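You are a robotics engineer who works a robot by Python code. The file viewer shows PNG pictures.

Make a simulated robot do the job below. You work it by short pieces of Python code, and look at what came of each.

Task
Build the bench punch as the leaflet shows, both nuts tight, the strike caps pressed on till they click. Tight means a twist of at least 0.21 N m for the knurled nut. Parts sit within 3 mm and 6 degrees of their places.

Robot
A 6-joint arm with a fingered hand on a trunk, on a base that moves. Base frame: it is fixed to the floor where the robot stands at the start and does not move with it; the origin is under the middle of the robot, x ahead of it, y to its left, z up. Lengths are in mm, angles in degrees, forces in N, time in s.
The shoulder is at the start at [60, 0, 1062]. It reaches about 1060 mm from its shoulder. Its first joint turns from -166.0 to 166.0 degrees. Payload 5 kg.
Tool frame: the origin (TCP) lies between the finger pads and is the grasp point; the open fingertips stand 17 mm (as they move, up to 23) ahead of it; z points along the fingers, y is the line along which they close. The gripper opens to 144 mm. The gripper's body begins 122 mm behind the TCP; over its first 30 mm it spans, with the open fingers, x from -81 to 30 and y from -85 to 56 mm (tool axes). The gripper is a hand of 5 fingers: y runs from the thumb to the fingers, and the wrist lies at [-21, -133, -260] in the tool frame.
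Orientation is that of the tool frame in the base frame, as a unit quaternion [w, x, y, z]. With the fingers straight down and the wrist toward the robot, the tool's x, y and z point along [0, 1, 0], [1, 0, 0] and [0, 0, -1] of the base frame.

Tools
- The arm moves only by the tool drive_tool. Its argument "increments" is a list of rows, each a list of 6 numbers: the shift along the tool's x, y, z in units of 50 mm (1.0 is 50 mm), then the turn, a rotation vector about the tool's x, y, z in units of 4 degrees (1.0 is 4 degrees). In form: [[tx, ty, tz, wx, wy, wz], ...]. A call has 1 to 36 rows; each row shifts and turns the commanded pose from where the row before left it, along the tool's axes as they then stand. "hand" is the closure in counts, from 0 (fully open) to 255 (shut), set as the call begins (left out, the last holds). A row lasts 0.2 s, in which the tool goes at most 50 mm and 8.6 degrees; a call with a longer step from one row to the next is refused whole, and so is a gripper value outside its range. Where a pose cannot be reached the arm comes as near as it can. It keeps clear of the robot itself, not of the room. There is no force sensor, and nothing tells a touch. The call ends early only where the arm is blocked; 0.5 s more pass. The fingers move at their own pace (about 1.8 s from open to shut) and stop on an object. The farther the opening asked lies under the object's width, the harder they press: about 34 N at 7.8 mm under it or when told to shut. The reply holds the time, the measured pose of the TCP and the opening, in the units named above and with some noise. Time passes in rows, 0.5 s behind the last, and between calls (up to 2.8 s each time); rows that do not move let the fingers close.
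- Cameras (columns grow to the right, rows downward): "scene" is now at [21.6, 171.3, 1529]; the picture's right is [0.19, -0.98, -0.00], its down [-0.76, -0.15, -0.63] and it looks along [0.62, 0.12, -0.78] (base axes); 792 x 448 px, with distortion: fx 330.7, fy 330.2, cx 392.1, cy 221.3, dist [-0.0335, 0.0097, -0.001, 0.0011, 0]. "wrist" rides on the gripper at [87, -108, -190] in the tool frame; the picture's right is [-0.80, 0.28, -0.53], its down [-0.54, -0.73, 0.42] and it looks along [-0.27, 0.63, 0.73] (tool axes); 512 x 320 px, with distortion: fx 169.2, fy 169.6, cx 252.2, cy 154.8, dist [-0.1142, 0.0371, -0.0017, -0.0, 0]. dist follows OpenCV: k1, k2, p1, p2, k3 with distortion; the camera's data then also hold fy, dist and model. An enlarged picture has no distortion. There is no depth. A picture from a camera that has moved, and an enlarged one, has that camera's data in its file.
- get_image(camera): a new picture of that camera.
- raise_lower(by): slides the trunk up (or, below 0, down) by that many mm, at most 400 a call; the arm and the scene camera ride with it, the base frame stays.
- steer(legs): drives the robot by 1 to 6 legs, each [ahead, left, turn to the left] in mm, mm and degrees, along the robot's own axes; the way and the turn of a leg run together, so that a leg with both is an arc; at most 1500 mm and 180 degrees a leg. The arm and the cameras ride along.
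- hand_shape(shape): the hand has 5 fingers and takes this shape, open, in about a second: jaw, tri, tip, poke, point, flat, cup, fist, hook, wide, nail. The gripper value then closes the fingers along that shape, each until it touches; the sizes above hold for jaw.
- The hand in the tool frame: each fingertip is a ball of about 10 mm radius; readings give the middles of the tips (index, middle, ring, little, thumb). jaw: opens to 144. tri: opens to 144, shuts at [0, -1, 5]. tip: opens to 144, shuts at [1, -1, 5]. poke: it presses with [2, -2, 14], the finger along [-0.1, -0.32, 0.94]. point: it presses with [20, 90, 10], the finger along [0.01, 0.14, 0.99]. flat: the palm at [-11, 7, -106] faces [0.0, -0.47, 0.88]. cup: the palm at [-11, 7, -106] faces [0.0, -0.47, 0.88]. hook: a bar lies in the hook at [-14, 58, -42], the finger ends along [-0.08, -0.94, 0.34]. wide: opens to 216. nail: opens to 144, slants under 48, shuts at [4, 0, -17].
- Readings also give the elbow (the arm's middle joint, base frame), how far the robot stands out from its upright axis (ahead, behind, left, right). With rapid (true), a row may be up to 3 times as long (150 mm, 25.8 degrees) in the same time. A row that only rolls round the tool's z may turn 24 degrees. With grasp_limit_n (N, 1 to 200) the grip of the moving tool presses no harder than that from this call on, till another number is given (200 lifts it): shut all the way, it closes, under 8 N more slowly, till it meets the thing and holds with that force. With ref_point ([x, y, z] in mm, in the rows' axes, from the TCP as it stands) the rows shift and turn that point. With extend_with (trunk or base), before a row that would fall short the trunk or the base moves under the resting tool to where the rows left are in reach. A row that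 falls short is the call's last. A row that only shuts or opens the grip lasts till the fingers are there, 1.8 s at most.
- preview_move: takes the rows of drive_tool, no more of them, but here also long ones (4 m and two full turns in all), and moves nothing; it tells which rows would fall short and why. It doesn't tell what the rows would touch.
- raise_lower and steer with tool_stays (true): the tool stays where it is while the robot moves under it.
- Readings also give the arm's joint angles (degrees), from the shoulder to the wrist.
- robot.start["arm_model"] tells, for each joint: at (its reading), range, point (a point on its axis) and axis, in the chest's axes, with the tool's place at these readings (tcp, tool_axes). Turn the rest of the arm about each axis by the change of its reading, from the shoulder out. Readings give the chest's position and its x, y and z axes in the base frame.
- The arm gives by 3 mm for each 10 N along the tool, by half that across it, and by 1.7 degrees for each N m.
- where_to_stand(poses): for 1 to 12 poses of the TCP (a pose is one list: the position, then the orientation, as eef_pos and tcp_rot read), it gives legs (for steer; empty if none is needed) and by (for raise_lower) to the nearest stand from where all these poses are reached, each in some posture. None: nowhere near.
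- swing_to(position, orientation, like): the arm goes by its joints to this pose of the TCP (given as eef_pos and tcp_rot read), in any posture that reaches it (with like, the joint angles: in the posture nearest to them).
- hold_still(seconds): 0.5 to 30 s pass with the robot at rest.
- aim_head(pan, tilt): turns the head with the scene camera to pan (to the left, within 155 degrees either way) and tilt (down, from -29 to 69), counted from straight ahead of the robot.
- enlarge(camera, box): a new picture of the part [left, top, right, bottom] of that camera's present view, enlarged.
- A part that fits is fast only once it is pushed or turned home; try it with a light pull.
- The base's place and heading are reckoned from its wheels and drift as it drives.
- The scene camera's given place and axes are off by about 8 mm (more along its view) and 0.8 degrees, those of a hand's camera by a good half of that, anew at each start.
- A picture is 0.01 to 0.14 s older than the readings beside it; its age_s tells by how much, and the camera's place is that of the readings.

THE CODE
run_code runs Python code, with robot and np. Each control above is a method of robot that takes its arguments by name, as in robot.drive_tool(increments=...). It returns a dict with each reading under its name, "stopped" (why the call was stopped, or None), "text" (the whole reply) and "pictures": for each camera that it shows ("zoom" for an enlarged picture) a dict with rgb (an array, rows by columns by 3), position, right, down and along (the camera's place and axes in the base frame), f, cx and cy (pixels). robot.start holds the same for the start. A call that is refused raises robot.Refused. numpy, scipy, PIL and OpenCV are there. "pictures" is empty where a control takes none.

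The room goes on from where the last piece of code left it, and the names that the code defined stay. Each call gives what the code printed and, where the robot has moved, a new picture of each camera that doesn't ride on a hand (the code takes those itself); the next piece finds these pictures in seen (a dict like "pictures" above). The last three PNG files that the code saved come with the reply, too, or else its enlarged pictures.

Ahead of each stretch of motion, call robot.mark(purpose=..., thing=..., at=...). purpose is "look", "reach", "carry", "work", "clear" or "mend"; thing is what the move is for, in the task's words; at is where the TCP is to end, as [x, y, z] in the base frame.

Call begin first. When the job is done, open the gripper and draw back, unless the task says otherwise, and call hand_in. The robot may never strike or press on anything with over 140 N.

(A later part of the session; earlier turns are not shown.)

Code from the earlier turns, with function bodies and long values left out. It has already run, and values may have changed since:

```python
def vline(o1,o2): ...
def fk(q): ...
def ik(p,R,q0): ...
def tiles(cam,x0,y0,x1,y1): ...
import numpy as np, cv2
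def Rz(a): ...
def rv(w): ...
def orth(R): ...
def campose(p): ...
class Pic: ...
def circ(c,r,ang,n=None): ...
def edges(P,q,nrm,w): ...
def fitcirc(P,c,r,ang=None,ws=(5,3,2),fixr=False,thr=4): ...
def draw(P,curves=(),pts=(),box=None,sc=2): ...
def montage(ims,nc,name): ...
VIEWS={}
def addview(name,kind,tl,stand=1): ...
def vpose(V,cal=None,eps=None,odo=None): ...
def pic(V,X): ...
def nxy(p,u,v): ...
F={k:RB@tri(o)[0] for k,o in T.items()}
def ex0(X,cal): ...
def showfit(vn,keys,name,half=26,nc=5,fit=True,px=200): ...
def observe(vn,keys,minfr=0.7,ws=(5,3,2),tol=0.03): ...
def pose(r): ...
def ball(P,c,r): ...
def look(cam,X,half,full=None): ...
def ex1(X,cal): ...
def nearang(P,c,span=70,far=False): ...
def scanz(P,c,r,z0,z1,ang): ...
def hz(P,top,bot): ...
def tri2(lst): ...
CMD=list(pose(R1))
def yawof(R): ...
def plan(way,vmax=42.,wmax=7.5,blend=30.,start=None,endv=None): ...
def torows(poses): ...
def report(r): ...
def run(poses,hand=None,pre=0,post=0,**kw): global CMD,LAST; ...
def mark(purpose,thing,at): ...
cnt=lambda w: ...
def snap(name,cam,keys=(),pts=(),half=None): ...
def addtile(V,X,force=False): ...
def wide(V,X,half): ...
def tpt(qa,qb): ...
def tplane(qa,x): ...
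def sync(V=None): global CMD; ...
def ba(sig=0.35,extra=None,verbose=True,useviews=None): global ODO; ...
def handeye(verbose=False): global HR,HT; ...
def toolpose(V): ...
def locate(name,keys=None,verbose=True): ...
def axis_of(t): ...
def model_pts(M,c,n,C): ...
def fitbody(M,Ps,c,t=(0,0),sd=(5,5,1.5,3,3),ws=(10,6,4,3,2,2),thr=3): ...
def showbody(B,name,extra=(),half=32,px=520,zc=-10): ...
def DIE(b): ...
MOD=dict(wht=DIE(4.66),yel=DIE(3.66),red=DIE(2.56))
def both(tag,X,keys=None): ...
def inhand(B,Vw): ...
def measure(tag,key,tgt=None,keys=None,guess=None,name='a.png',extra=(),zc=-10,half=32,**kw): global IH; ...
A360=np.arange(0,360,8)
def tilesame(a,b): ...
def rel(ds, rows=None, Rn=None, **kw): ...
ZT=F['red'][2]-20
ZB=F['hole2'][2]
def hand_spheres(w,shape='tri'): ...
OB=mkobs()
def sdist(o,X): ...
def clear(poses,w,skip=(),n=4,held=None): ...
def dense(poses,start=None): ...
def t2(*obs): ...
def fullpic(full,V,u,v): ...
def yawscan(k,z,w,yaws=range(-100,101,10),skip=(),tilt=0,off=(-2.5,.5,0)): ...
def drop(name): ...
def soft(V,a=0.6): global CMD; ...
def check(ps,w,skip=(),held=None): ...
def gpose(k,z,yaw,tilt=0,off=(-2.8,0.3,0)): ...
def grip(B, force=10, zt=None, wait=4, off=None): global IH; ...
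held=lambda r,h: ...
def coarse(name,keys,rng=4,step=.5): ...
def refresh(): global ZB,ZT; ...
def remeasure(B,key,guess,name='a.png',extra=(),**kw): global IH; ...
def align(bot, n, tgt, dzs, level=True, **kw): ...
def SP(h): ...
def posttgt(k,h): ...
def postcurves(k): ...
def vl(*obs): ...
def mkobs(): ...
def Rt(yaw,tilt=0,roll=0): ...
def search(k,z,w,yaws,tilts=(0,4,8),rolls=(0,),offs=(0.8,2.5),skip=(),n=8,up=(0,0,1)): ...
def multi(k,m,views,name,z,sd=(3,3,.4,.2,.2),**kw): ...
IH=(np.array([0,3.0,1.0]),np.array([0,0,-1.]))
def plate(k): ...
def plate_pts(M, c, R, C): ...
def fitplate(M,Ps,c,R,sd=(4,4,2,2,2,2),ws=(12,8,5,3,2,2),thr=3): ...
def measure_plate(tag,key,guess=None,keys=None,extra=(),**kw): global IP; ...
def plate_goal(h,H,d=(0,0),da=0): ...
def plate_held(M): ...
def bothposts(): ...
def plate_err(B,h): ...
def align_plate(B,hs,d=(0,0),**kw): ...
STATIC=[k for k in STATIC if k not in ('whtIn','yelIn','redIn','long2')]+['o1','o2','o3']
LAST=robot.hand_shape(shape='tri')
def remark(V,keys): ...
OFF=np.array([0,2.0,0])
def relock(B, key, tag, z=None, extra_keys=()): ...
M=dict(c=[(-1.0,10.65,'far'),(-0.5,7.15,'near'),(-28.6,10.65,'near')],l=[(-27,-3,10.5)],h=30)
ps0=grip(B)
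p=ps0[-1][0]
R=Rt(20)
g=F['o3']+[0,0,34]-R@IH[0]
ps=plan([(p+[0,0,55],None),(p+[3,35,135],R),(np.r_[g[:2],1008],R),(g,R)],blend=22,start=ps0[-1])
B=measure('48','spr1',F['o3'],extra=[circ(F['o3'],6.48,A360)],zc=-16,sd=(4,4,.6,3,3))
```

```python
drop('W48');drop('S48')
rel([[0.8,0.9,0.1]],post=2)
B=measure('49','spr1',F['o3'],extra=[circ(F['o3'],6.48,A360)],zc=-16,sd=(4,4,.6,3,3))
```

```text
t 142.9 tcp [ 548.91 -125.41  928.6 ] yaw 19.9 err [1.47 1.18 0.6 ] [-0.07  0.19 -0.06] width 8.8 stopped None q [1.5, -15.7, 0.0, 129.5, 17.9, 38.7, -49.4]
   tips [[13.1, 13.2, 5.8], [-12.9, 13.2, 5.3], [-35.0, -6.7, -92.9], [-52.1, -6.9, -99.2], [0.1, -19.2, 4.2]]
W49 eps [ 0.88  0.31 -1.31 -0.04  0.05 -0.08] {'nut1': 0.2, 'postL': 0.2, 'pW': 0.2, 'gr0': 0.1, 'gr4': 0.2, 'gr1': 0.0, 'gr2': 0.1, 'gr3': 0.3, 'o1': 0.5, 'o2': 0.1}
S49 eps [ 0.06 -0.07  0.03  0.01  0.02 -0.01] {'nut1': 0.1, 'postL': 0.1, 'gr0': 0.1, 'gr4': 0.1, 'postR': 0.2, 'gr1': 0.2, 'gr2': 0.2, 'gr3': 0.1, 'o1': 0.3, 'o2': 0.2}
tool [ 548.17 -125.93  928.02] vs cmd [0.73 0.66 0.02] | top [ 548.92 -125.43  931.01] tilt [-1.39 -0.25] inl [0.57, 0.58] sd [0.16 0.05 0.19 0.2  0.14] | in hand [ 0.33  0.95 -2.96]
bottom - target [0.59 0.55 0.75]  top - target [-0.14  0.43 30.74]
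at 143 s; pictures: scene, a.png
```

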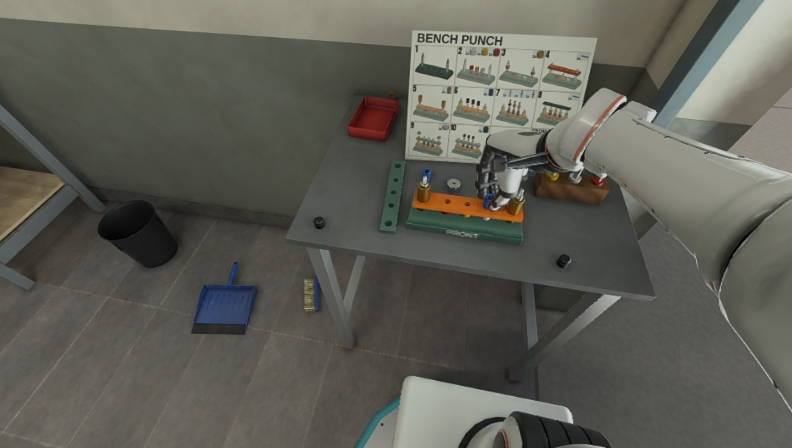

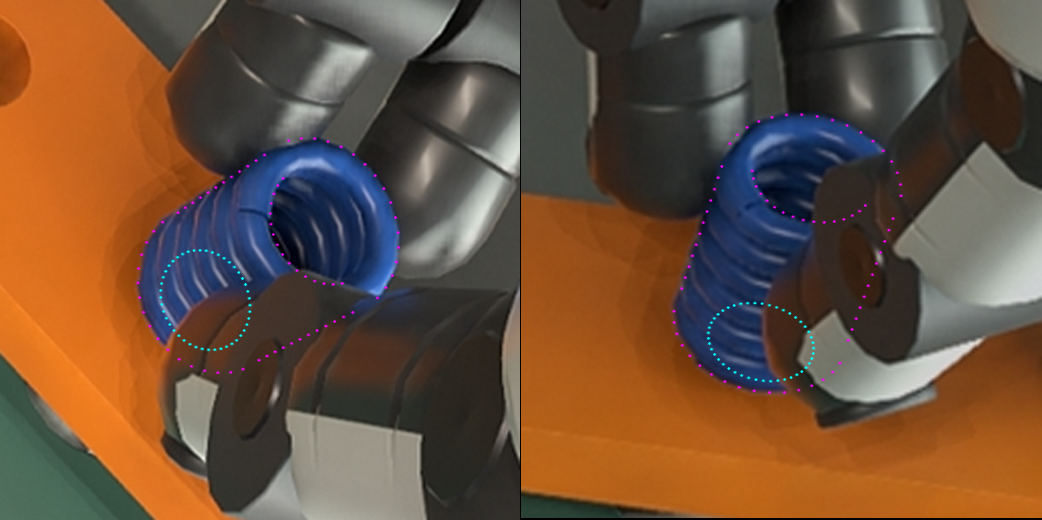

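```python
drop('W49');drop('S49')
rel([[-0.45,-0.35,-0.8]],post=1)
mark('clear','spring',CMD[0]);rel([[0,0,0]]*2,hand=cnt(30))
OB['s3']=('cyl',F['o3'][:2].copy(),11,ZT,ZB+58);STATIC.remove('o3')
soft(B['Vw'],0.0)
g,R=gpose('spr3',ZT+27,25,off=OFF);p=CMD[0]
ps=plan([(np.r_[p[:2],995],Rt(20)),(np.r_[g[:2]+[-10,-15],990],R),(g+[0,0,60],R),(g,R)],blend=25)
check(ps,30,skip=['spr3','s3'])
mark('reach','second spring',g);run(ps,post=2)
B=measure('50','spr3',guess=F['spr3'],zc=-14,sd=(2,2,.3,.5,.5))
def standing(V,key,at,h,name='b.png',extra=()):
    addtile(V,at+[0,0,h/2],True);P=Pic(V['tiles'][-1],*vpose(V));b=fitbody(MOD[key],[P],at+[0,0,h],sd=(3,3,.15,.3,.3),ws=(8,5,3,2,2));print(key,'offset',b['c']-at,'tilt',b['t'],b['inl']);showbody(b,name,extra,zc=-h/2);return b
b=standing(B['Vs'],'spr',F['o3'],30)
```

```text
t 143.4 tcp [ 547.11 -127.04  927.2 ] yaw 19.9 err [ 0.11 -0.1  -0.  ] [-0.07  0.19 -0.06] width 8.8 stopped None q [1.6, -15.7, 0.0, 129.6, 18.1, 38.7, -49.7]
   tips [[13.1, 13.2, 5.8], [-12.9, 13.2, 5.3], [-35.0, -6.7, -92.9], [-52.1, -6.9, -99.2], [0.1, -19.2, 4.2]]
t 145.3 tcp [ 547.11 -127.04  927.2 ] yaw 19.9 err [ 0.11 -0.1  -0.  ] [-0.07  0.19 -0.06] width 31.4 stopped None q [1.6, -15.7, 0.0, 129.6, 18.1, 38.7, -49.7]
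   tips [[11.9, 24.8, 4.9], [-12.7, 25.2, 5.9], [-35.5, -10.1, -79.5], [-52.0, -11.7, -88.9], [0.1, -25.7, 4.4]]
10 rows; clearance [('orIn', 14.6), ('lR', 23.2), ('postRs', 23.8), ('postR', 28.7)] | every row is in reach
t 148.3 tcp [664.93  15.49 869.1 ] yaw 24.7 err [ 2.01 -0.81 -0.26] [ 0.    0.   -0.28] width 31.4 stopped None q [-16.5, 10.6, 0.0, 109.6, 5.5, 27.2, -24.9]
   tips [[11.9, 24.8, 4.9], [-12.7, 25.2, 5.9], [-35.5, -10.1, -79.5], [-52.2, -11.3, -87.5], [0.1, -25.7, 4.4]]
W50 eps [-0.27  0.33  0.08  0.01  0.04 -0.03] {'nut1': 0.2, 'postL': 0.1, 'gr0': 0.1, 'gr4': 0.2, 'gr1': 0.1, 'gr2': 0.1, 'gr3': 0.9}
S50 eps [-0.01  0.05 -0.09 -0.   -0.    0.  ] {'nut1': 0.1, 'postL': 0.1, 'gr0': 0.1, 'gr4': 0.1, 'postR': 0.1, 'gr1': 0.1, 'gr2': 0.1, 'gr3': 0.2, 'o1': 0.4, 'o2': 0.2}
tool [664.62  15.99 868.73] vs cmd [ 1.7  -0.31 -0.64] | top [664.83  17.19 872.14] tilt [-0.31 -0.14] inl [0.69, 0.51] sd [0.11 0.04 0.14 0.13 0.12] | in hand [ 1.    0.69 -3.42]
spr offset [-0.36 -0.55 30.  ] tilt [-0.32  0.23] [0.81]
at 148 s; pictures: scene, a.png, b.png
```

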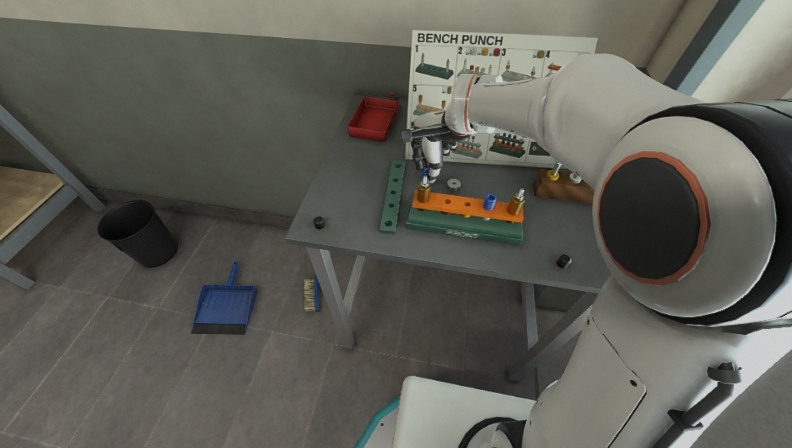

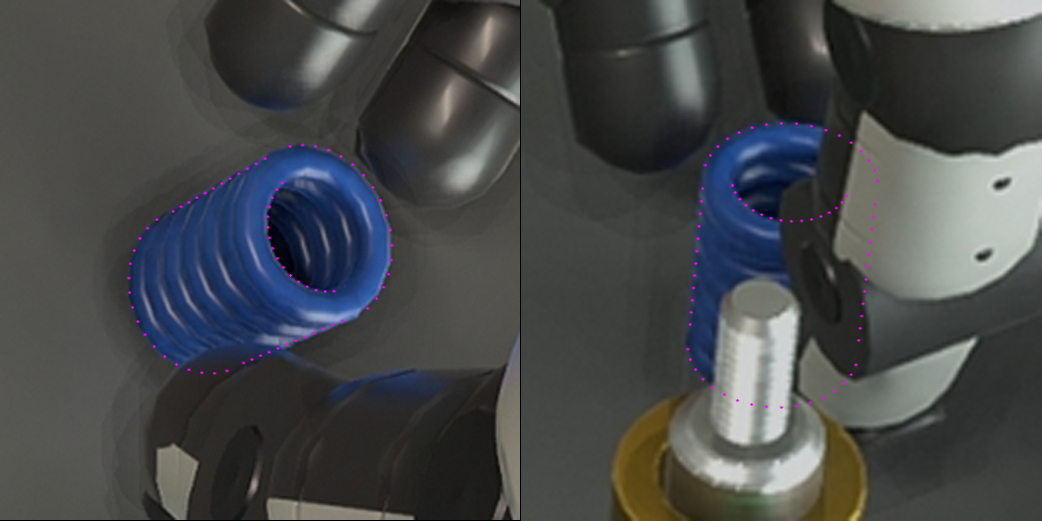

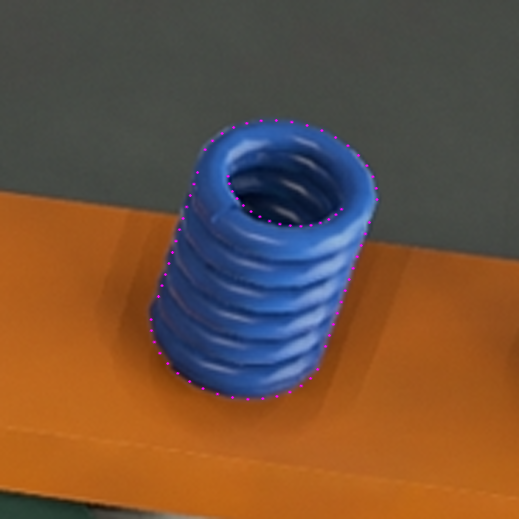

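```python
F['s3']=b['c'].copy();drop('W50');drop('S50')
OFF=np.array([0,1.5,0])
ps0=grip(B);p=ps0[-1][0]
R=Rt(22);g=F['o2']+[0,0,34]-R@IH[0]
ps=plan([(p+[0,0,50],None),(p+[-25,-45,105],R),(np.r_[g[:2],975],R),(g,R)],blend=22,start=ps0[-1])
check(ps,11,skip=['spr3','orIn'],held=held(10,30))
mark('reach','second spring',p);run(ps0,hand=255,grasp_limit_n=8)
assert 5<LAST['width']<20
mark('carry','second spring',g);run(ps,post=2)
del OB['spr3']
STATIC.remove('o2')
B=measure('51','spr3',F['o2'],extra=[circ(F['o2'],6.48,A360)],zc=-16,sd=(4,4,.6,3,3))
```

```text
8 rows; clearance [('s3', 15.7), ('yelIn', 17.0), ('base', 26.9), ('redIn', 29.2)] | every row is in reach
t 149.8 tcp [664.15  16.14 868.1 ] yaw 24.7 err [ 0.68 -0.41 -0.63] [ 0.05 -0.04 -0.12] width 15.8 stopped None q [-16.6, 10.5, 0.0, 109.8, 5.5, 27.1, -24.7]
   tips [[12.1, 17.7, 4.8], [-12.7, 14.4, 4.4], [-34.6, -10.2, -83.3], [-51.7, -10.8, -91.9], [-0.3, -18.0, 3.2]]
t 152.5 tcp [547.08 -83.36 930.8 ] yaw 22.0 err [-0.04  1.07 -0.1 ] [-0.3   0.34  0.04] width 14.3 stopped None q [-7.2, -14.7, 0.0, 127.4, 6.4, 37.9, -35.3]
   tips [[11.5, 16.8, 6.3], [-12.3, 12.6, 5.1], [-36.2, -6.4, -92.4], [-51.5, -6.8, -99.7], [-0.3, -18.0, 3.2]]
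W51 eps [-0.33 -0.72 -0.29 -0.02 -0.03  0.03] {'postL': 0.2, 'pY': 0.1, 'pW': 0.1, 'gr0': 0.2, 'gr4': 0.2, 'gr1': 0.1, 'gr2': 0.2, 'gr3': 0.0, 'o1': 0.1}
S51 eps [-0.03 -0.17 -0.19  0.01  0.    0.01] {'nut1': 0.6, 'postL': 0.0, 'pY': 0.1, 'gr0': 0.1, 'gr4': 0.1, 'postR': 0.2, 'gr1': 0.1, 'gr2': 0.2, 'gr3': 0.1, 'o1': 0.2}
tool [546.59 -84.33 930.91] vs cmd [-0.53  0.1   0.01] | top [548.81 -82.61 934.39] tilt [1.47 2.37] inl [0.66, 0.67] sd [0.14 0.05 0.18 0.14 0.13] | in hand [ 0.75  2.68 -3.5 ]
bottom - target [-0.47  0.01  4.11]  top - target [ 0.3   1.26 34.07]
at 153 s; pictures: scene, a.png
```

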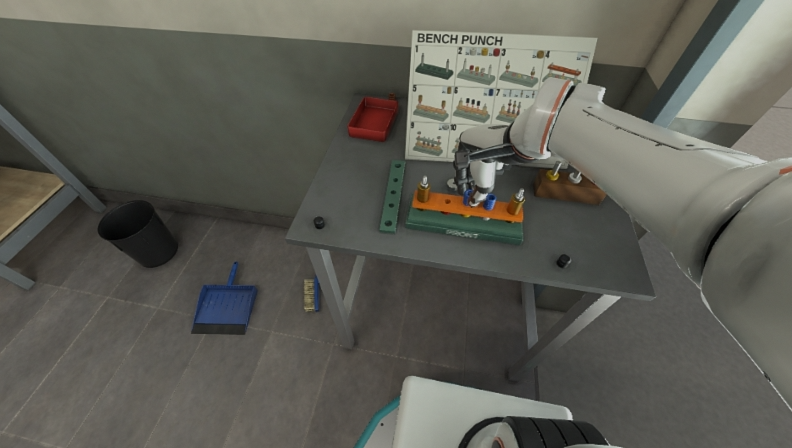

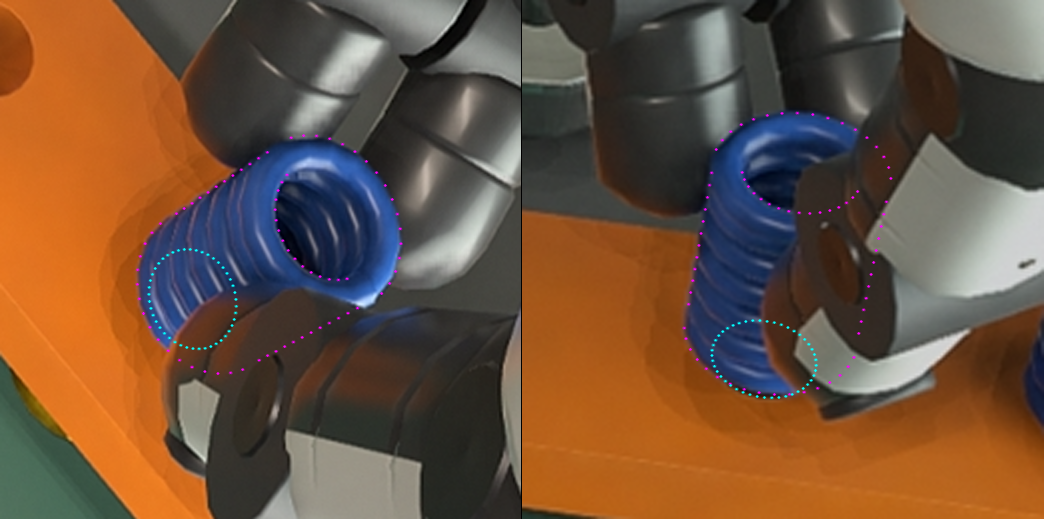

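```python
drop('W51');drop('S51')
mark('carry','second spring',CMD[0]+[0,0,-4])
align(B['bot'],B['n'],F['o2']+[-0.1,0,0],[2.4,0.9,0.0],post=2)
B=measure('52','spr3',F['o2'],extra=[circ(F['o2'],6.48,A360)],zc=-16,sd=(4,4,.6,3,3))
```

```text
t 153.6 tcp [547.73 -85.09 927.4 ] yaw 22.1 err [0.92 0.45 0.69] [-0.25  0.28  0.15] width 14.3 stopped None q [-5.2, -15.7, 0.0, 129.9, 14.4, 35.2, -41.7]
   tips [[11.5, 16.8, 6.3], [-12.3, 12.6, 5.1], [-36.2, -6.4, -92.4], [-51.5, -6.8, -99.7], [-0.3, -18.0, 3.2]]
W52 eps [ 0.42  1.22 -0.86 -0.02  0.01 -0.04] {'postL': 0.2, 'pY': 0.1, 'pW': 0.2, 'gr0': 0.1, 'gr4': 0.1, 'postR': 0.3, 'gr1': 0.1, 'gr2': 0.3, 'gr3': 0.1, 'o1': 0.4}
S52 eps [ 0.07  0.01 -0.05 -0.01  0.01  0.  ] {'nut1': 0.3, 'postL': 0.1, 'gr0': 0.1, 'gr4': 0.1, 'postR': 0.1, 'gr1': 0.1, 'gr2': 0.2, 'gr3': 0.1, 'o1': 0.3}
tool [546.94 -85.72 927.15] vs cmd [ 0.13 -0.19  0.45] | top [549.38 -84.18 930.26] tilt [-0.13  0.12] inl [0.67, 0.7] sd [0.15 0.05 0.19 0.14 0.13] | in hand [ 0.59  2.95 -2.99]
bottom - target [ 0.93 -0.38 -0.05]  top - target [ 0.87 -0.32 29.95]
at 154 s; pictures: scene, a.png
```

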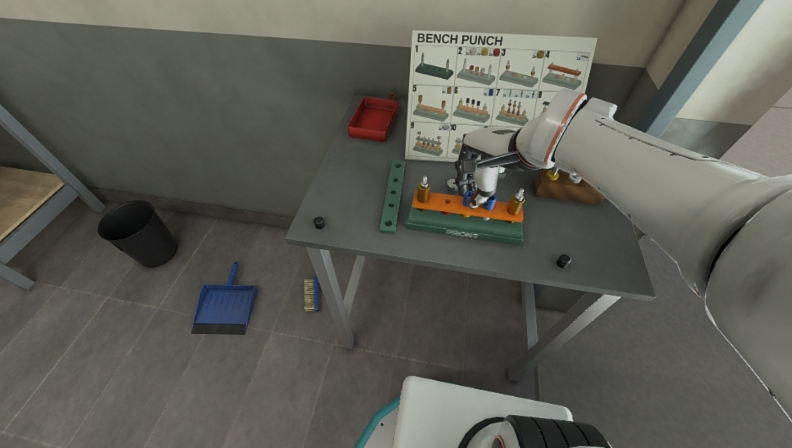

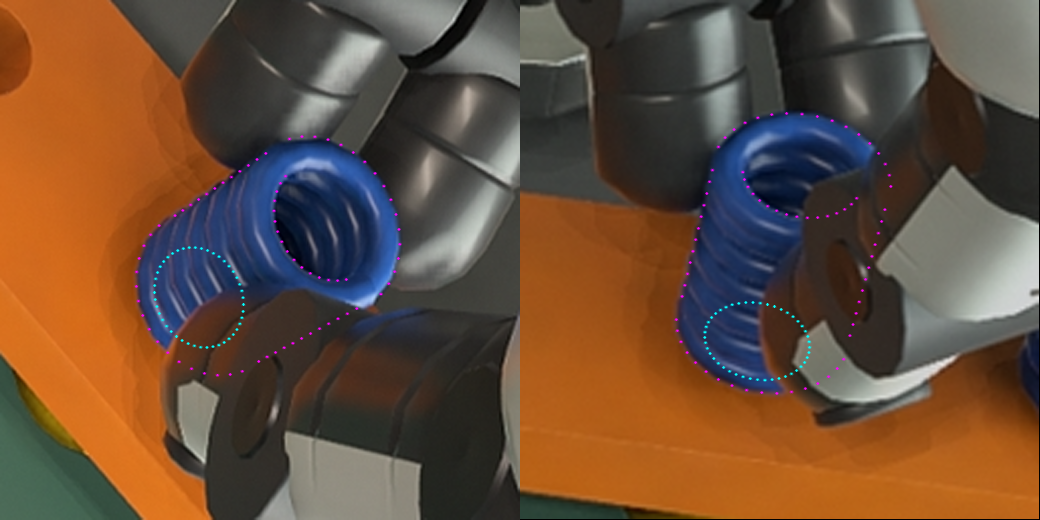

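```python
drop('W52');drop('S52')
rel([[-0.7,0.25,0]],post=1)
OB['s2']=('cyl',F['o2'][:2].copy(),11,ZT,ZB+58)
g,R=gpose('spr2',ZT+27,-38,off=(0,2.3,0));p=CMD[0]
ps=plan([(np.r_[p[:2],998],Rt(15)),(np.r_[g[:2]+[-25,25],985],R),(g+[0,0,70],R),(g,R)],blend=25)
check(ps,26,skip=['spr2','s2'])
c=clear(dense(ps),26,skip=['spr2','s2']);assert c[0][1]>6
mark('clear','second spring',CMD[0]);rel([[0,0,0]]*2,hand=cnt(26))
mark('reach','third spring',g);run(ps,post=2)
B=measure('53','spr2',guess=F['spr2'],zc=-14,sd=(2,2,.3,.5,.5))
b=standing(B['Vs'],'spr',F['o2'],30)
```

```text
t 154.3 tcp [545.67 -85.1  925.8 ] yaw 22.1 err [-0.44  0.19 -0.91] [-0.25  0.28  0.15] width 14.3 stopped None q [-5.3, -15.9, 0.0, 129.9, 14.3, 35.3, -41.5]
   tips [[12.1, 16.2, 4.7], [-11.9, 13.8, 5.0], [-36.2, -6.4, -92.4], [-51.5, -6.8, -99.7], [-0.3, -18.0, 3.2]]
14 rows; clearance [('frame', 8.4), ('block', 13.2), ('orIn', 13.9), ('s3', 17.2)] | every row is in reach
t 156.0 tcp [545.76 -85.15 925.9 ] yaw 22.1 err [-0.36  0.14 -0.81] [-0.25  0.28  0.15] width 24.1 stopped None q [-5.3, -15.9, 0.0, 129.9, 14.3, 35.3, -41.6]
   tips [[11.5, 22.3, 6.0], [-11.6, 23.5, 6.3], [-36.4, -8.8, -79.8], [-52.0, -11.5, -88.7], [0.3, -24.0, 5.5]]
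t 159.4 tcp [ 764.46 -410.55  868.9 ] yaw -37.8 err [ 0.99 -0.27 -0.46] [0.2  0.16 0.22] width 24.1 stopped None q [15.4, 24.4, 0.0, 90.6, -34.7, 38.0, 30.0]
   tips [[11.5, 22.3, 6.0], [-11.6, 23.5, 6.3], [-35.2, -10.4, -77.8], [-51.8, -11.2, -88.0], [0.3, -24.0, 5.5]]
W53 eps [-0.04  0.49 -0.53 -0.01 -0.   -0.06] {'pW': 0.1, 'pR': 0.1}
S53 eps [ 0.04  0.07  0.02 -0.    0.01  0.  ] {'nut1': 0.1, 'postL': 0.3, 'pY': 0.1, 'pW': 0.2, 'pR': 0.1, 'gr0': 0.2, 'gr4': 0.1, 'gr1': 0.1, 'gr2': 0.0, 'gr3': 0.2, 'o1': 0.4}
tool [ 764.19 -410.39  868.82] vs cmd [ 0.72 -0.11 -0.54] | top [ 765.29 -411.41  872.65] tilt [-0.1   0.55] inl [0.59, 0.12] sd [0.05 0.1  0.13 0.17 0.18] | in hand [-0.13  1.48 -3.83]
spr offset [-1.37  0.53 30.  ] tilt [-0.15  0.01] [0.8]
at 159 s; pictures: scene, a.png, b.png
```

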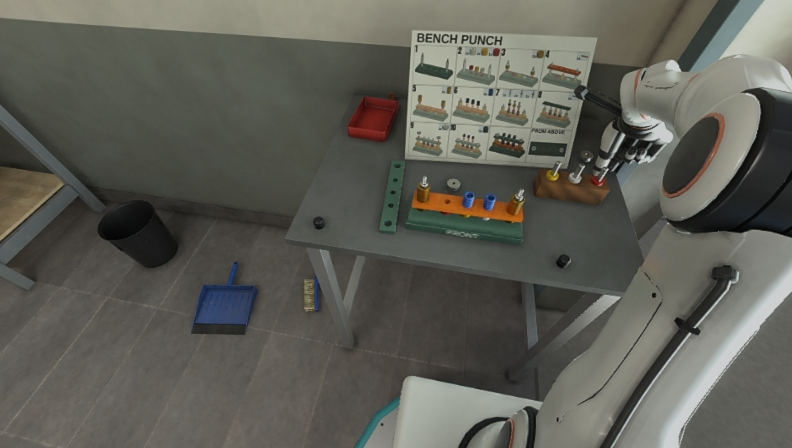

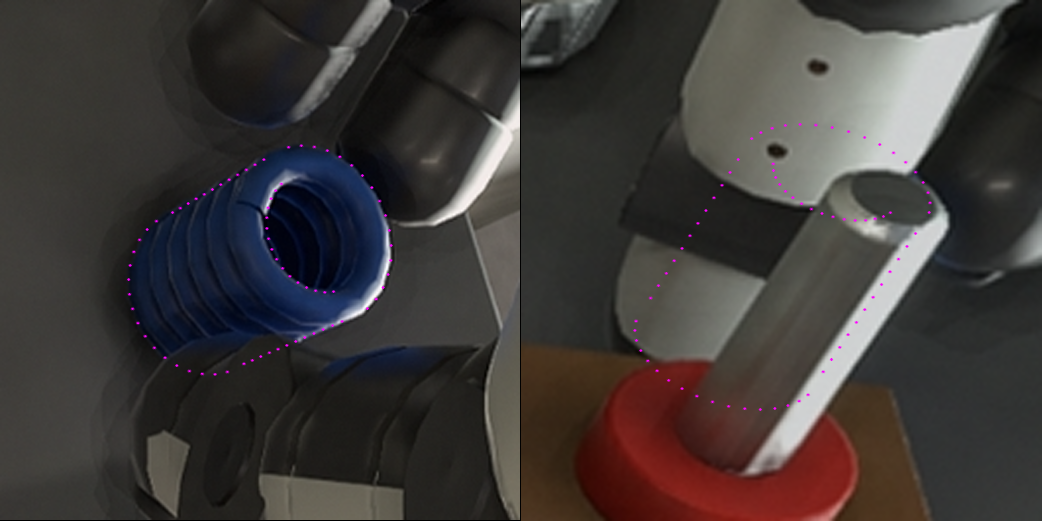

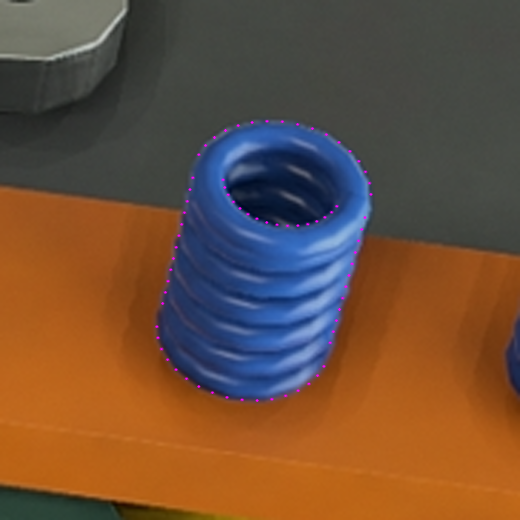

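```python
F['s2']=b['c'].copy();drop('W53');drop('S53')
ps0=grip(B,off=np.array([0,1.5,0]));p=ps0[-1][0]
R=Rt(25);g=F['o1']+[0,0,34]-R@IH[0]
ps=plan([(p+[0,0,65],None),(p+[-25,25,125],None),(np.r_[g[:2]+[10,-10],1002],R),(g+[0,0,35],R),(g,R)],blend=22,start=ps0[-1])
check(ps,11,skip=['spr2','orIn'],held=held(10,30))
mark('reach','third spring',p);run(ps0,hand=255,grasp_limit_n=8)
assert 5<LAST['width']<20
mark('carry','third spring',g);run(ps,post=2)
del OB['spr2']
STATIC.remove('o1')
B=measure('54','spr2',F['o1'],extra=[circ(F['o1'],6.48,A360)],zc=-16,sd=(4,4,.6,3,3))
```

```text
15 rows; clearance [('frame', 10.7), ('lL', 12.8), ('s2', 14.5), ('redIn', 16.6)] | every row is in reach
t 162.1 tcp [ 763.11 -410.72  868.3 ] yaw -37.8 err [-0.98 -0.24 -0.52] [ 0.02  0.08 -0.04] width 11.2 stopped None q [15.4, 24.4, 0.0, 90.7, -34.8, 37.9, 30.2]
   tips [[12.9, 15.2, 5.7], [-13.6, 14.9, 5.0], [-36.0, -6.7, -93.0], [-52.3, -7.6, -99.7], [0.4, -15.5, 4.2]]
t 166.5 tcp [546.04 -41.52 930.  ] yaw 24.8 err [-0.73  0.91 -0.52] [ 0.    0.   -0.17] width 11.3 stopped None q [-13.0, -13.3, 0.0, 126.4, 4.2, 36.1, -30.1]
   tips [[12.5, 17.0, 6.7], [-13.1, 16.8, 4.7], [-36.1, -5.5, -93.2], [-52.3, -7.6, -99.7], [0.4, -15.5, 4.2]]
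W54 eps [ 0.21  1.23  0.9  -0.04 -0.11 -0.  ] {'postL': 0.3, 'pY': 0.2, 'pW': 0.1, 'gr0': 0.1, 'gr4': 0.3, 'gr1': 0.2, 'gr2': 0.1, 'gr3': 0.2}
S54 eps [-0.09  0.05 -0.04  0.01 -0.   -0.  ] {'postL': 0.0, 'gr0': 0.1, 'gr4': 0.1, 'postR': 0.0, 'gr1': 0.1, 'gr2': 0.1, 'gr3': 0.2}
tool [546.2  -40.64 930.77] vs cmd [-0.58  1.79  0.25] | top [550.06 -38.79 934.42] tilt [0.86 1.82] inl [0.52, 0.51] sd [0.16 0.04 0.18 0.18 0.15] | in hand [ 0.06  4.28 -3.65]
bottom - target [1.47 2.06 4.09]  top - target [ 1.93  3.01 34.07]
at 167 s; pictures: scene, a.png
```

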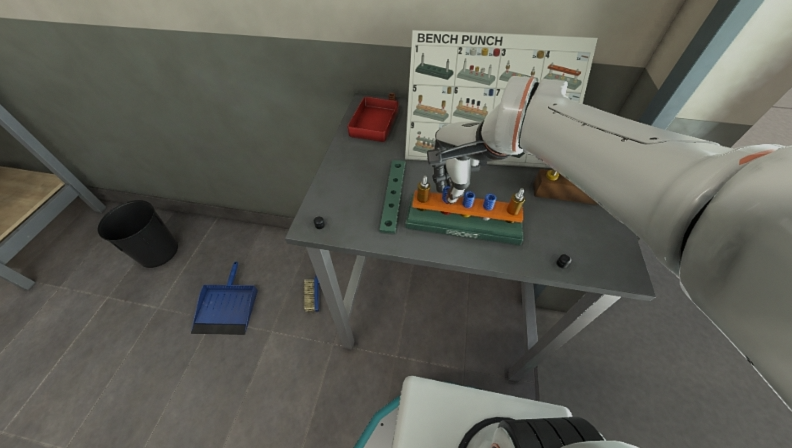

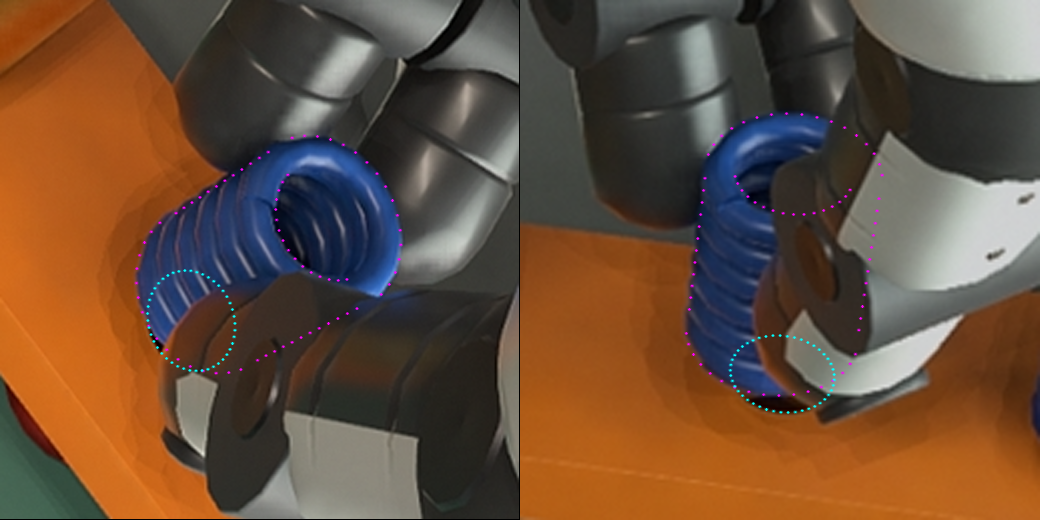

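```python
drop('W54');drop('S54')
mark('carry','third spring',CMD[0]+[-1.5,-2,-4])
align(B['bot'],B['n'],F['o1']+[0,0.3,0],[2.6,1.0,0.0],post=2)
B=measure('55','spr2',F['o1'],extra=[circ(F['o1'],6.48,A360)],zc=-16,sd=(4,4,.6,3,3))
```

```text
t 167.6 tcp [543.53 -43.   927.  ] yaw 24.7 err [-1.38  2.02  0.71] [-0.21  0.33 -0.31] width 11.3 stopped None q [-11.6, -14.0, 0.0, 128.1, 9.5, 34.5, -34.4]
   tips [[12.5, 17.0, 6.7], [-13.1, 16.8, 4.7], [-36.1, -5.5, -93.2], [-52.3, -7.6, -99.7], [0.4, -15.5, 4.2]]
W55 eps [ 0.32  0.67 -0.32  0.02 -0.03 -0.02] {'postL': 0.1, 'pY': 0.1, 'gr0': 0.1, 'gr4': 0.3, 'gr1': 0.2, 'gr2': 0.2, 'gr3': 0.2}
S55 eps [-0.06  0.08 -0.11 -0.01 -0.   -0.  ] {'postL': 0.1, 'gr0': 0.1, 'gr4': 0.1, 'postR': 0.0, 'gr1': 0.1, 'gr2': 0.1, 'gr3': 0.2}
tool [545.21 -44.08 926.23] vs cmd [ 0.3   0.94 -0.06] | top [548.97 -42.34 929.95] tilt [-0.32 -0.08] inl [0.56, 0.52] sd [0.17 0.04 0.19 0.18 0.14] | in hand [ 0.07  4.22 -3.62]
bottom - target [ 1.   -0.5  -0.41]  top - target [ 0.84 -0.54 29.59]
at 168 s; pictures: scene, a.png
```

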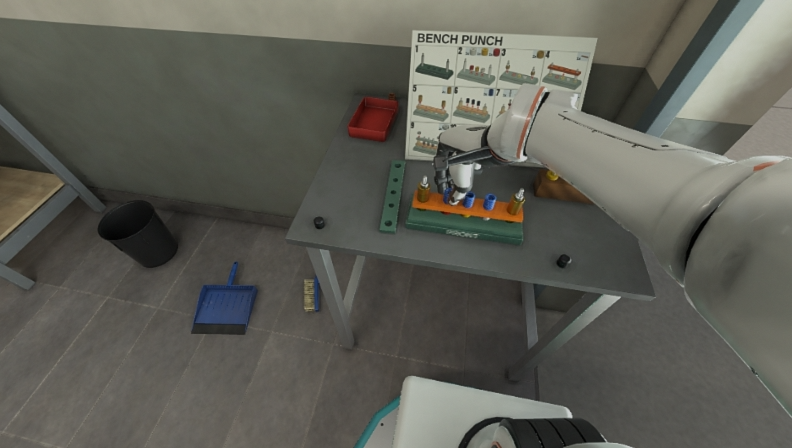

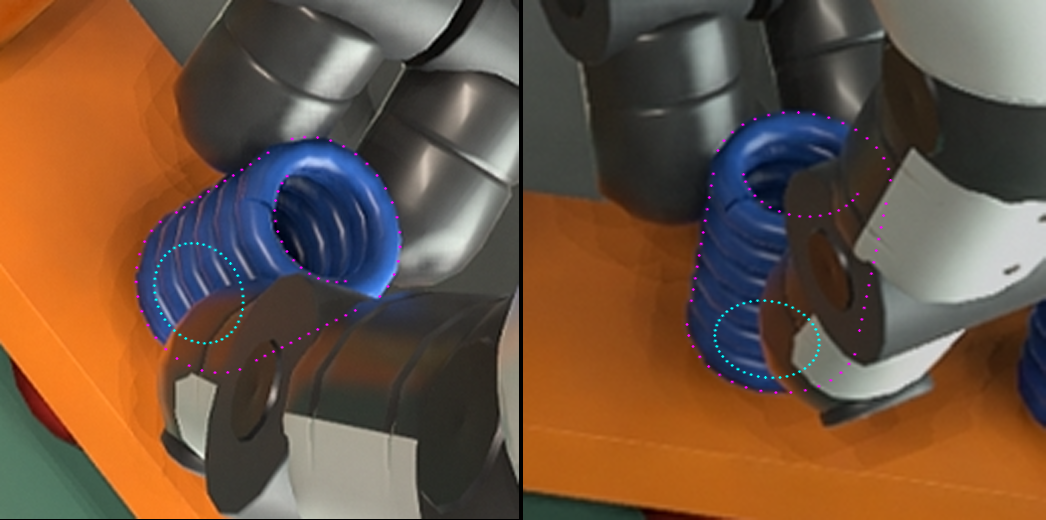

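```python
drop('W55');drop('S55');soft(B['Vw'],0.6)
OB['s1']=('cyl',F['o1'][:2].copy(),11,ZT,ZB+58)
p=CMD[0];e=np.array([662,-290,1003.])
ps=plan([(np.r_[p[:2],995],None),(e,Rt(15))],blend=30)
check(ps,28,skip=['s1'])
mark('clear','third spring',CMD[0]);rel([[0,0,0]]*2,hand=cnt(30))
mark('reach','white punch',np.r_[F['pW'][:2],ZT+86]);run(ps)
LAST=robot.hand_shape(shape='tip');report(LAST)
Vs=snap('S56','scene',STATIC);locate('S56')
for k,nm in (('1','a.png'),('2','b.png'),('3','c.png')): F['s'+k]=standing(Vs,'spr',F['o'+k],30,nm)['c'].copy()
```

```text
9 rows; clearance [('orIn', 14.0), ('lL', 14.0), ('s2', 15.6), ('postL', 19.5)] | every row is in reach
t 169.5 tcp [543.53 -43.   927.  ] yaw 24.7 err [-1.56  1.46  0.75] [-0.06  0.21 -0.19] width 28.2 stopped None q [-11.6, -14.0, 0.0, 128.1, 9.5, 34.5, -34.4]
   tips [[12.4, 24.7, 6.0], [-13.5, 25.4, 6.6], [-34.0, -10.1, -78.9], [-51.1, -10.7, -88.5], [-1.2, -25.7, 3.7]]
t 172.4 tcp [ 661.74 -288.53 1005.  ] yaw 15.0 err [-0.26  1.47  2.  ] [ 0.09  0.07 -0.01] width 28.2 stopped None q [18.6, 3.2, 0.0, 99.2, 11.2, 56.7, -60.8]
   tips [[12.4, 24.7, 6.0], [-13.5, 25.4, 6.6], [-34.8, -9.6, -77.9], [-51.3, -11.3, -88.2], [-1.2, -25.7, 3.7]]
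t 173.3 tcp [ 661.79 -288.44 1004.9 ] yaw 15.0 err [-0.21  1.56  1.9 ] [ 0.18  0.14 -0.01] width 135.5 stopped None q [18.6, 3.2, 0.0, 99.2, 11.2, 56.7, -60.8]
   tips [[0.9, 80.2, 4.5], [-13.8, -7.3, -61.8], [-34.8, -9.6, -77.9], [-51.3, -11.3, -88.2], [0.3, -81.0, 2.8]]
S56 eps [-0.06 -0.06  0.02  0.01  0.    0.01] {'nut1': 0.1, 'postL': 0.3, 'pY': 0.0, 'pW': 0.1, 'gr0': 0.0, 'gr4': 0.1, 'postR': 0.1, 'gr1': 0.1, 'gr2': 0.1, 'gr3': 0.2}
spr offset [ 0.03 -0.67 30.03] tilt [-0.25  0.18] [0.72]
spr offset [-1.45  0.51 30.  ] tilt [-0.14  0.06] [0.82]
spr offset [-0.44 -0.56 29.99] tilt [-0.35  0.19] [0.79]
at 181 s; pictures: scene, a.png, b.png, c.png
```

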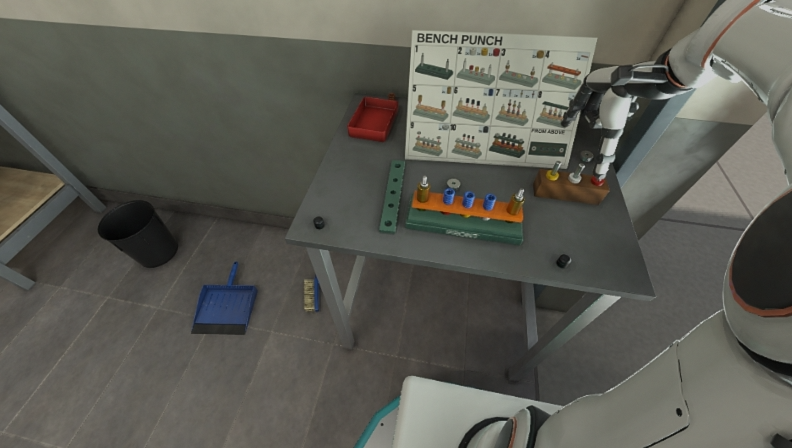

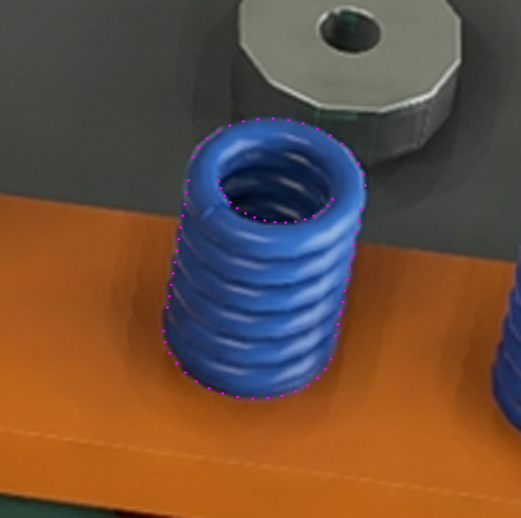

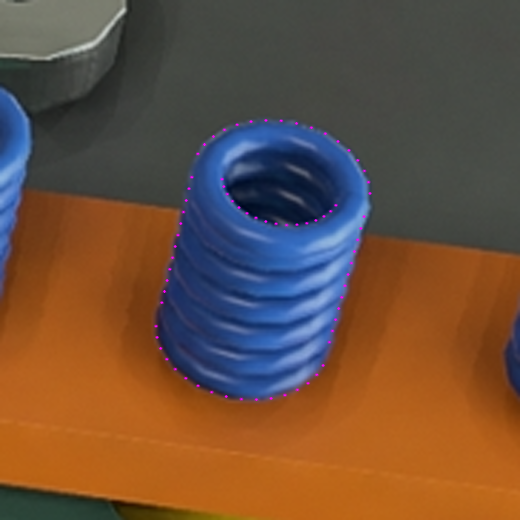

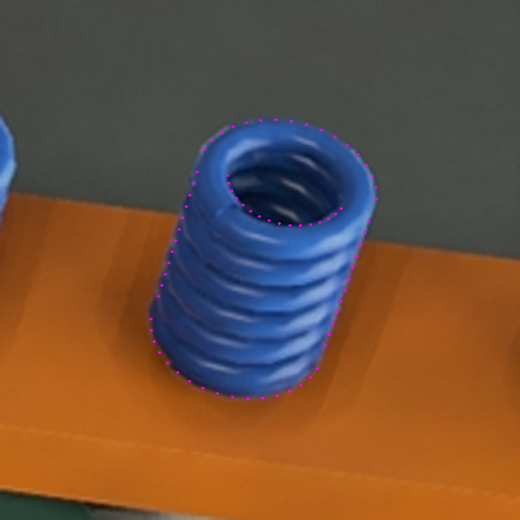

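```python
drop('S56')
PU=dict(c=[(0,6.0,'far'),(1.2,4.7,'all'),(-34.9,13,'all'),(-42.6,13,'near'),(-34.9,6,'near')],l=[(-33,-1,6.0),(-42,-35.5,13)],h=42.6)
for k in ('pW','pY','pR'): MOD[k]=PU
STATIC.remove('pW');OFFT=np.array([0.5,-0.8,0])
g,R=gpose('pW',F['pW'][2]-6,15,off=OFFT)
ps=plan([(g+[0,0,45],R),(g,R)],vmax=14,blend=15)
print(len(ps),robot.preview_move(increments=torows(ps))['text'].split('\n')[0])
mark('reach','white punch',g);run(ps,hand=cnt(24),post=2)
B=measure('57','pW',guess=F['pW'],zc=-15,half=38,sd=(2,2,.3,.5,.5))
B=relock(B,'pW','57')
```

```text
8 every row is in reach
t 185.5 tcp [ 682.02 -320.84  929.6 ] yaw 15.0 err [-0.2   1.54  0.52] [ 0.18  0.14 -0.01] width 25.2 stopped None q [21.4, 10.2, 0.0, 101.2, 19.4, 48.9, -68.0]
   tips [[0.9, 19.0, 5.0], [-12.1, -5.0, -67.8], [-35.3, -9.4, -79.9], [-52.1, -11.4, -88.2], [0.2, -21.8, 3.5]]
W57 eps [-0.56  0.22  0.17  0.1  -0.11  0.01] {'nut1': 0.2, 'pY': 0.1, 'gr0': 0.1, 'postR': 0.1}
S57 eps [-0.21  0.01 -0.1   0.   -0.01  0.  ] {'nut1': 0.1, 'postL': 0.4, 'pY': 0.0, 'gr0': 0.2, 'gr4': 0.1, 'postR': 0.2, 'gr1': 0.1, 'gr2': 0.0, 'gr3': 0.3}
tool [ 681.97 -321.19  929.59] vs cmd [-0.25  1.19  0.51] | top [ 681.73 -322.24  935.05] tilt [0.22 0.02] inl [0.56, 0.67] sd [0.07 0.04 0.07 0.08 0.07] | in hand [-0.95 -0.5  -5.47]
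W57 eps [-0.57  0.23  0.11  0.1  -0.11  0.01] {'nut1': 0.2, 'pY': 0.1, 'gr0': 0.1, 'postR': 0.2, 'pW': 0.2}
top [ 681.66 -322.18  935.11] tilt [0.22 0.05] [0.56, 0.66] in hand [-0.9  -0.56 -5.58]
at 185 s; pictures: scene, a.png
```

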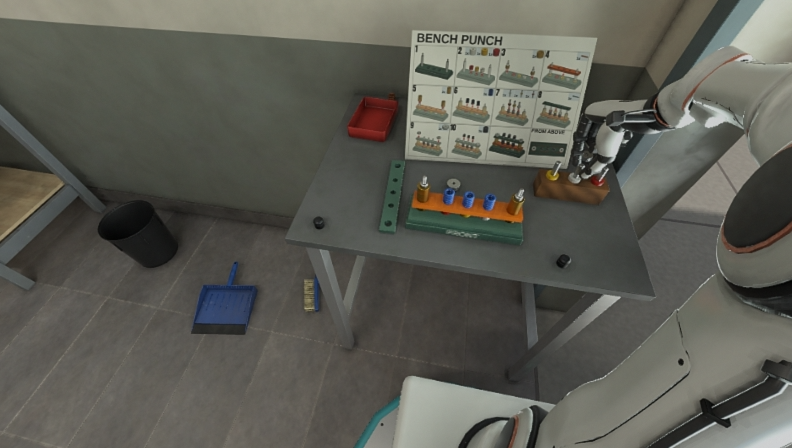

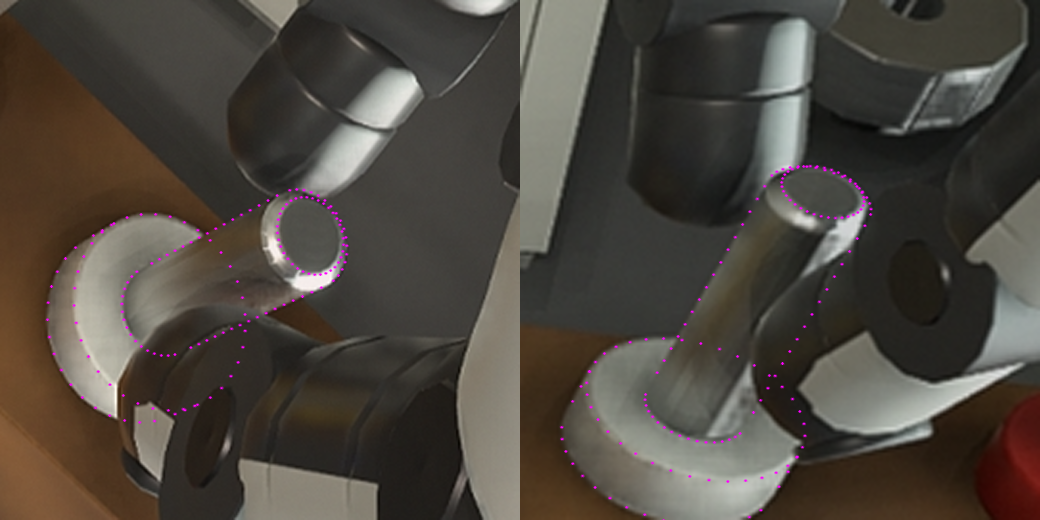

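```python
drop('W57');drop('S57')
OFFT=np.array([0.5,-0.5,0])
ps0=grip(B,off=OFFT);p=ps0[-1][0]
mark('reach','white punch',p);run(ps0,hand=255,grasp_limit_n=9,post=2)
B=measure('58','pW',F['pW']-[0,0,42.6],zc=-15,half=38,sd=(2,2,.5,2,2))
```

```text
t 187.4 tcp [ 681.78 -322.3   927.8 ] yaw 15.0 err [-0.49  0.23 -1.73] [0.1  0.13 0.08] width 9.4 stopped None q [21.5, 10.4, 0.0, 101.1, 19.5, 48.9, -68.3]
   tips [[1.2, 13.0, 5.1], [-12.2, -4.9, -78.3], [-34.8, -8.4, -88.6], [-50.7, -9.9, -97.0], [0.2, -15.8, 5.0]]
W58 eps [-0.37  0.67  0.06  0.09 -0.11 -0.04] {'nut1': 0.2, 'pY': 0.1, 'gr0': 0.2, 'postR': 0.1}
S58 eps [-0.18 -0.   -0.08  0.01 -0.   -0.  ] {'nut1': 0.2, 'postL': 0.3, 'pY': 0.1, 'pR': 0.0, 'gr0': 0.2, 'gr4': 0.1, 'postR': 0.2, 'gr1': 0.1, 'gr2': 0.0, 'gr3': 0.3}
tool [ 682.15 -322.97  928.73] vs cmd [-0.12 -0.44 -0.81] | top [ 682.66 -322.17  935.08] tilt [ 0.8  -0.03] inl [0.55, 0.65] sd [0.07 0.04 0.08 0.07 0.06] | in hand [ 0.65  0.7  -6.35]
bottom - target [ 0.75 -0.05  0.  ]  top - target [ 1.35 -0.07 42.6 ]
at 187 s; pictures: scene, a.png
```

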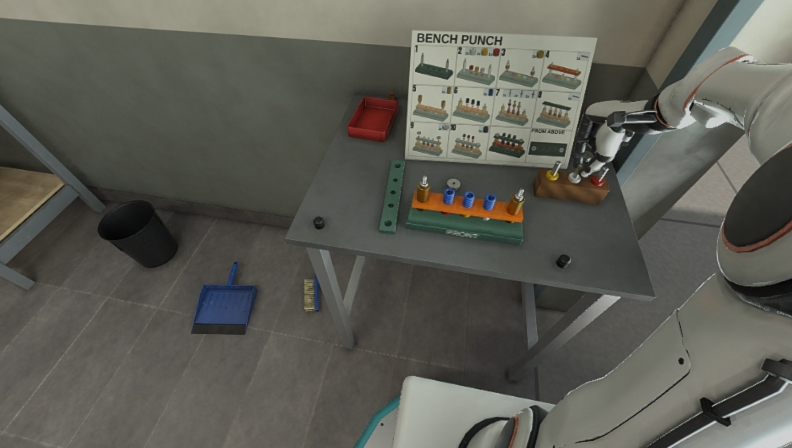

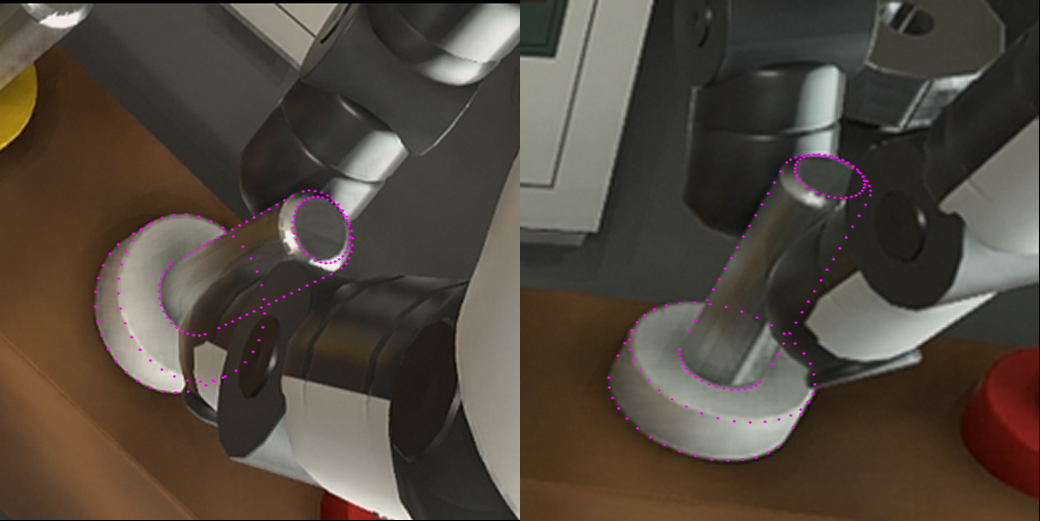

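```python
drop('W58');drop('S58')
p,R=CMD
mark('carry','white punch',p+[-0.7,0,62])
run(plan([(p+[-0.7,0,6],None),(p+[-0.7,0,62],None)],vmax=14,blend=2),post=2)
B=measure('59','pW',zc=-40,half=52,sd=(3,3,2,3,3))
```

```text
t 189.1 tcp [ 681.65 -322.12  990.6 ] yaw 15.0 err [ 0.09  0.41 -0.93] [0.01 0.05 0.08] width 9.4 stopped None q [21.6, 8.2, 0.0, 95.0, 12.9, 57.5, -65.0]
   tips [[1.2, 13.0, 5.1], [-12.0, -3.4, -82.9], [-35.5, -7.4, -93.2], [-53.4, -7.1, -99.3], [0.2, -15.8, 5.0]]
W59 eps [-0.24  0.34 -0.82 -0.02 -0.1   0.06] {'nut1': 0.2, 'pY': 0.2, 'pR': 0.3, 'gr0': 0.3, 'postR': 0.2, 'gr1': 0.0}
S59 eps [-0.14 -0.07 -0.03  0.01 -0.01  0.01] {'nut1': 0.1, 'postL': 0.3, 'pY': 0.1, 'pR': 0.1, 'gr0': 0.1, 'gr4': 0.1, 'postR': 0.2, 'gr1': 0.2, 'gr2': 0.0, 'gr3': 0.3}
tool [ 681.32 -322.89  990.87] vs cmd [-0.25 -0.36 -0.67] | top [ 681.39 -321.86  997.62] tilt [0.7  0.42] inl [0.5, 0.68] sd [0.06 0.04 0.06 0.08 0.07] | in hand [ 0.99  0.34 -6.76]
at 189 s; pictures: scene, a.png
```

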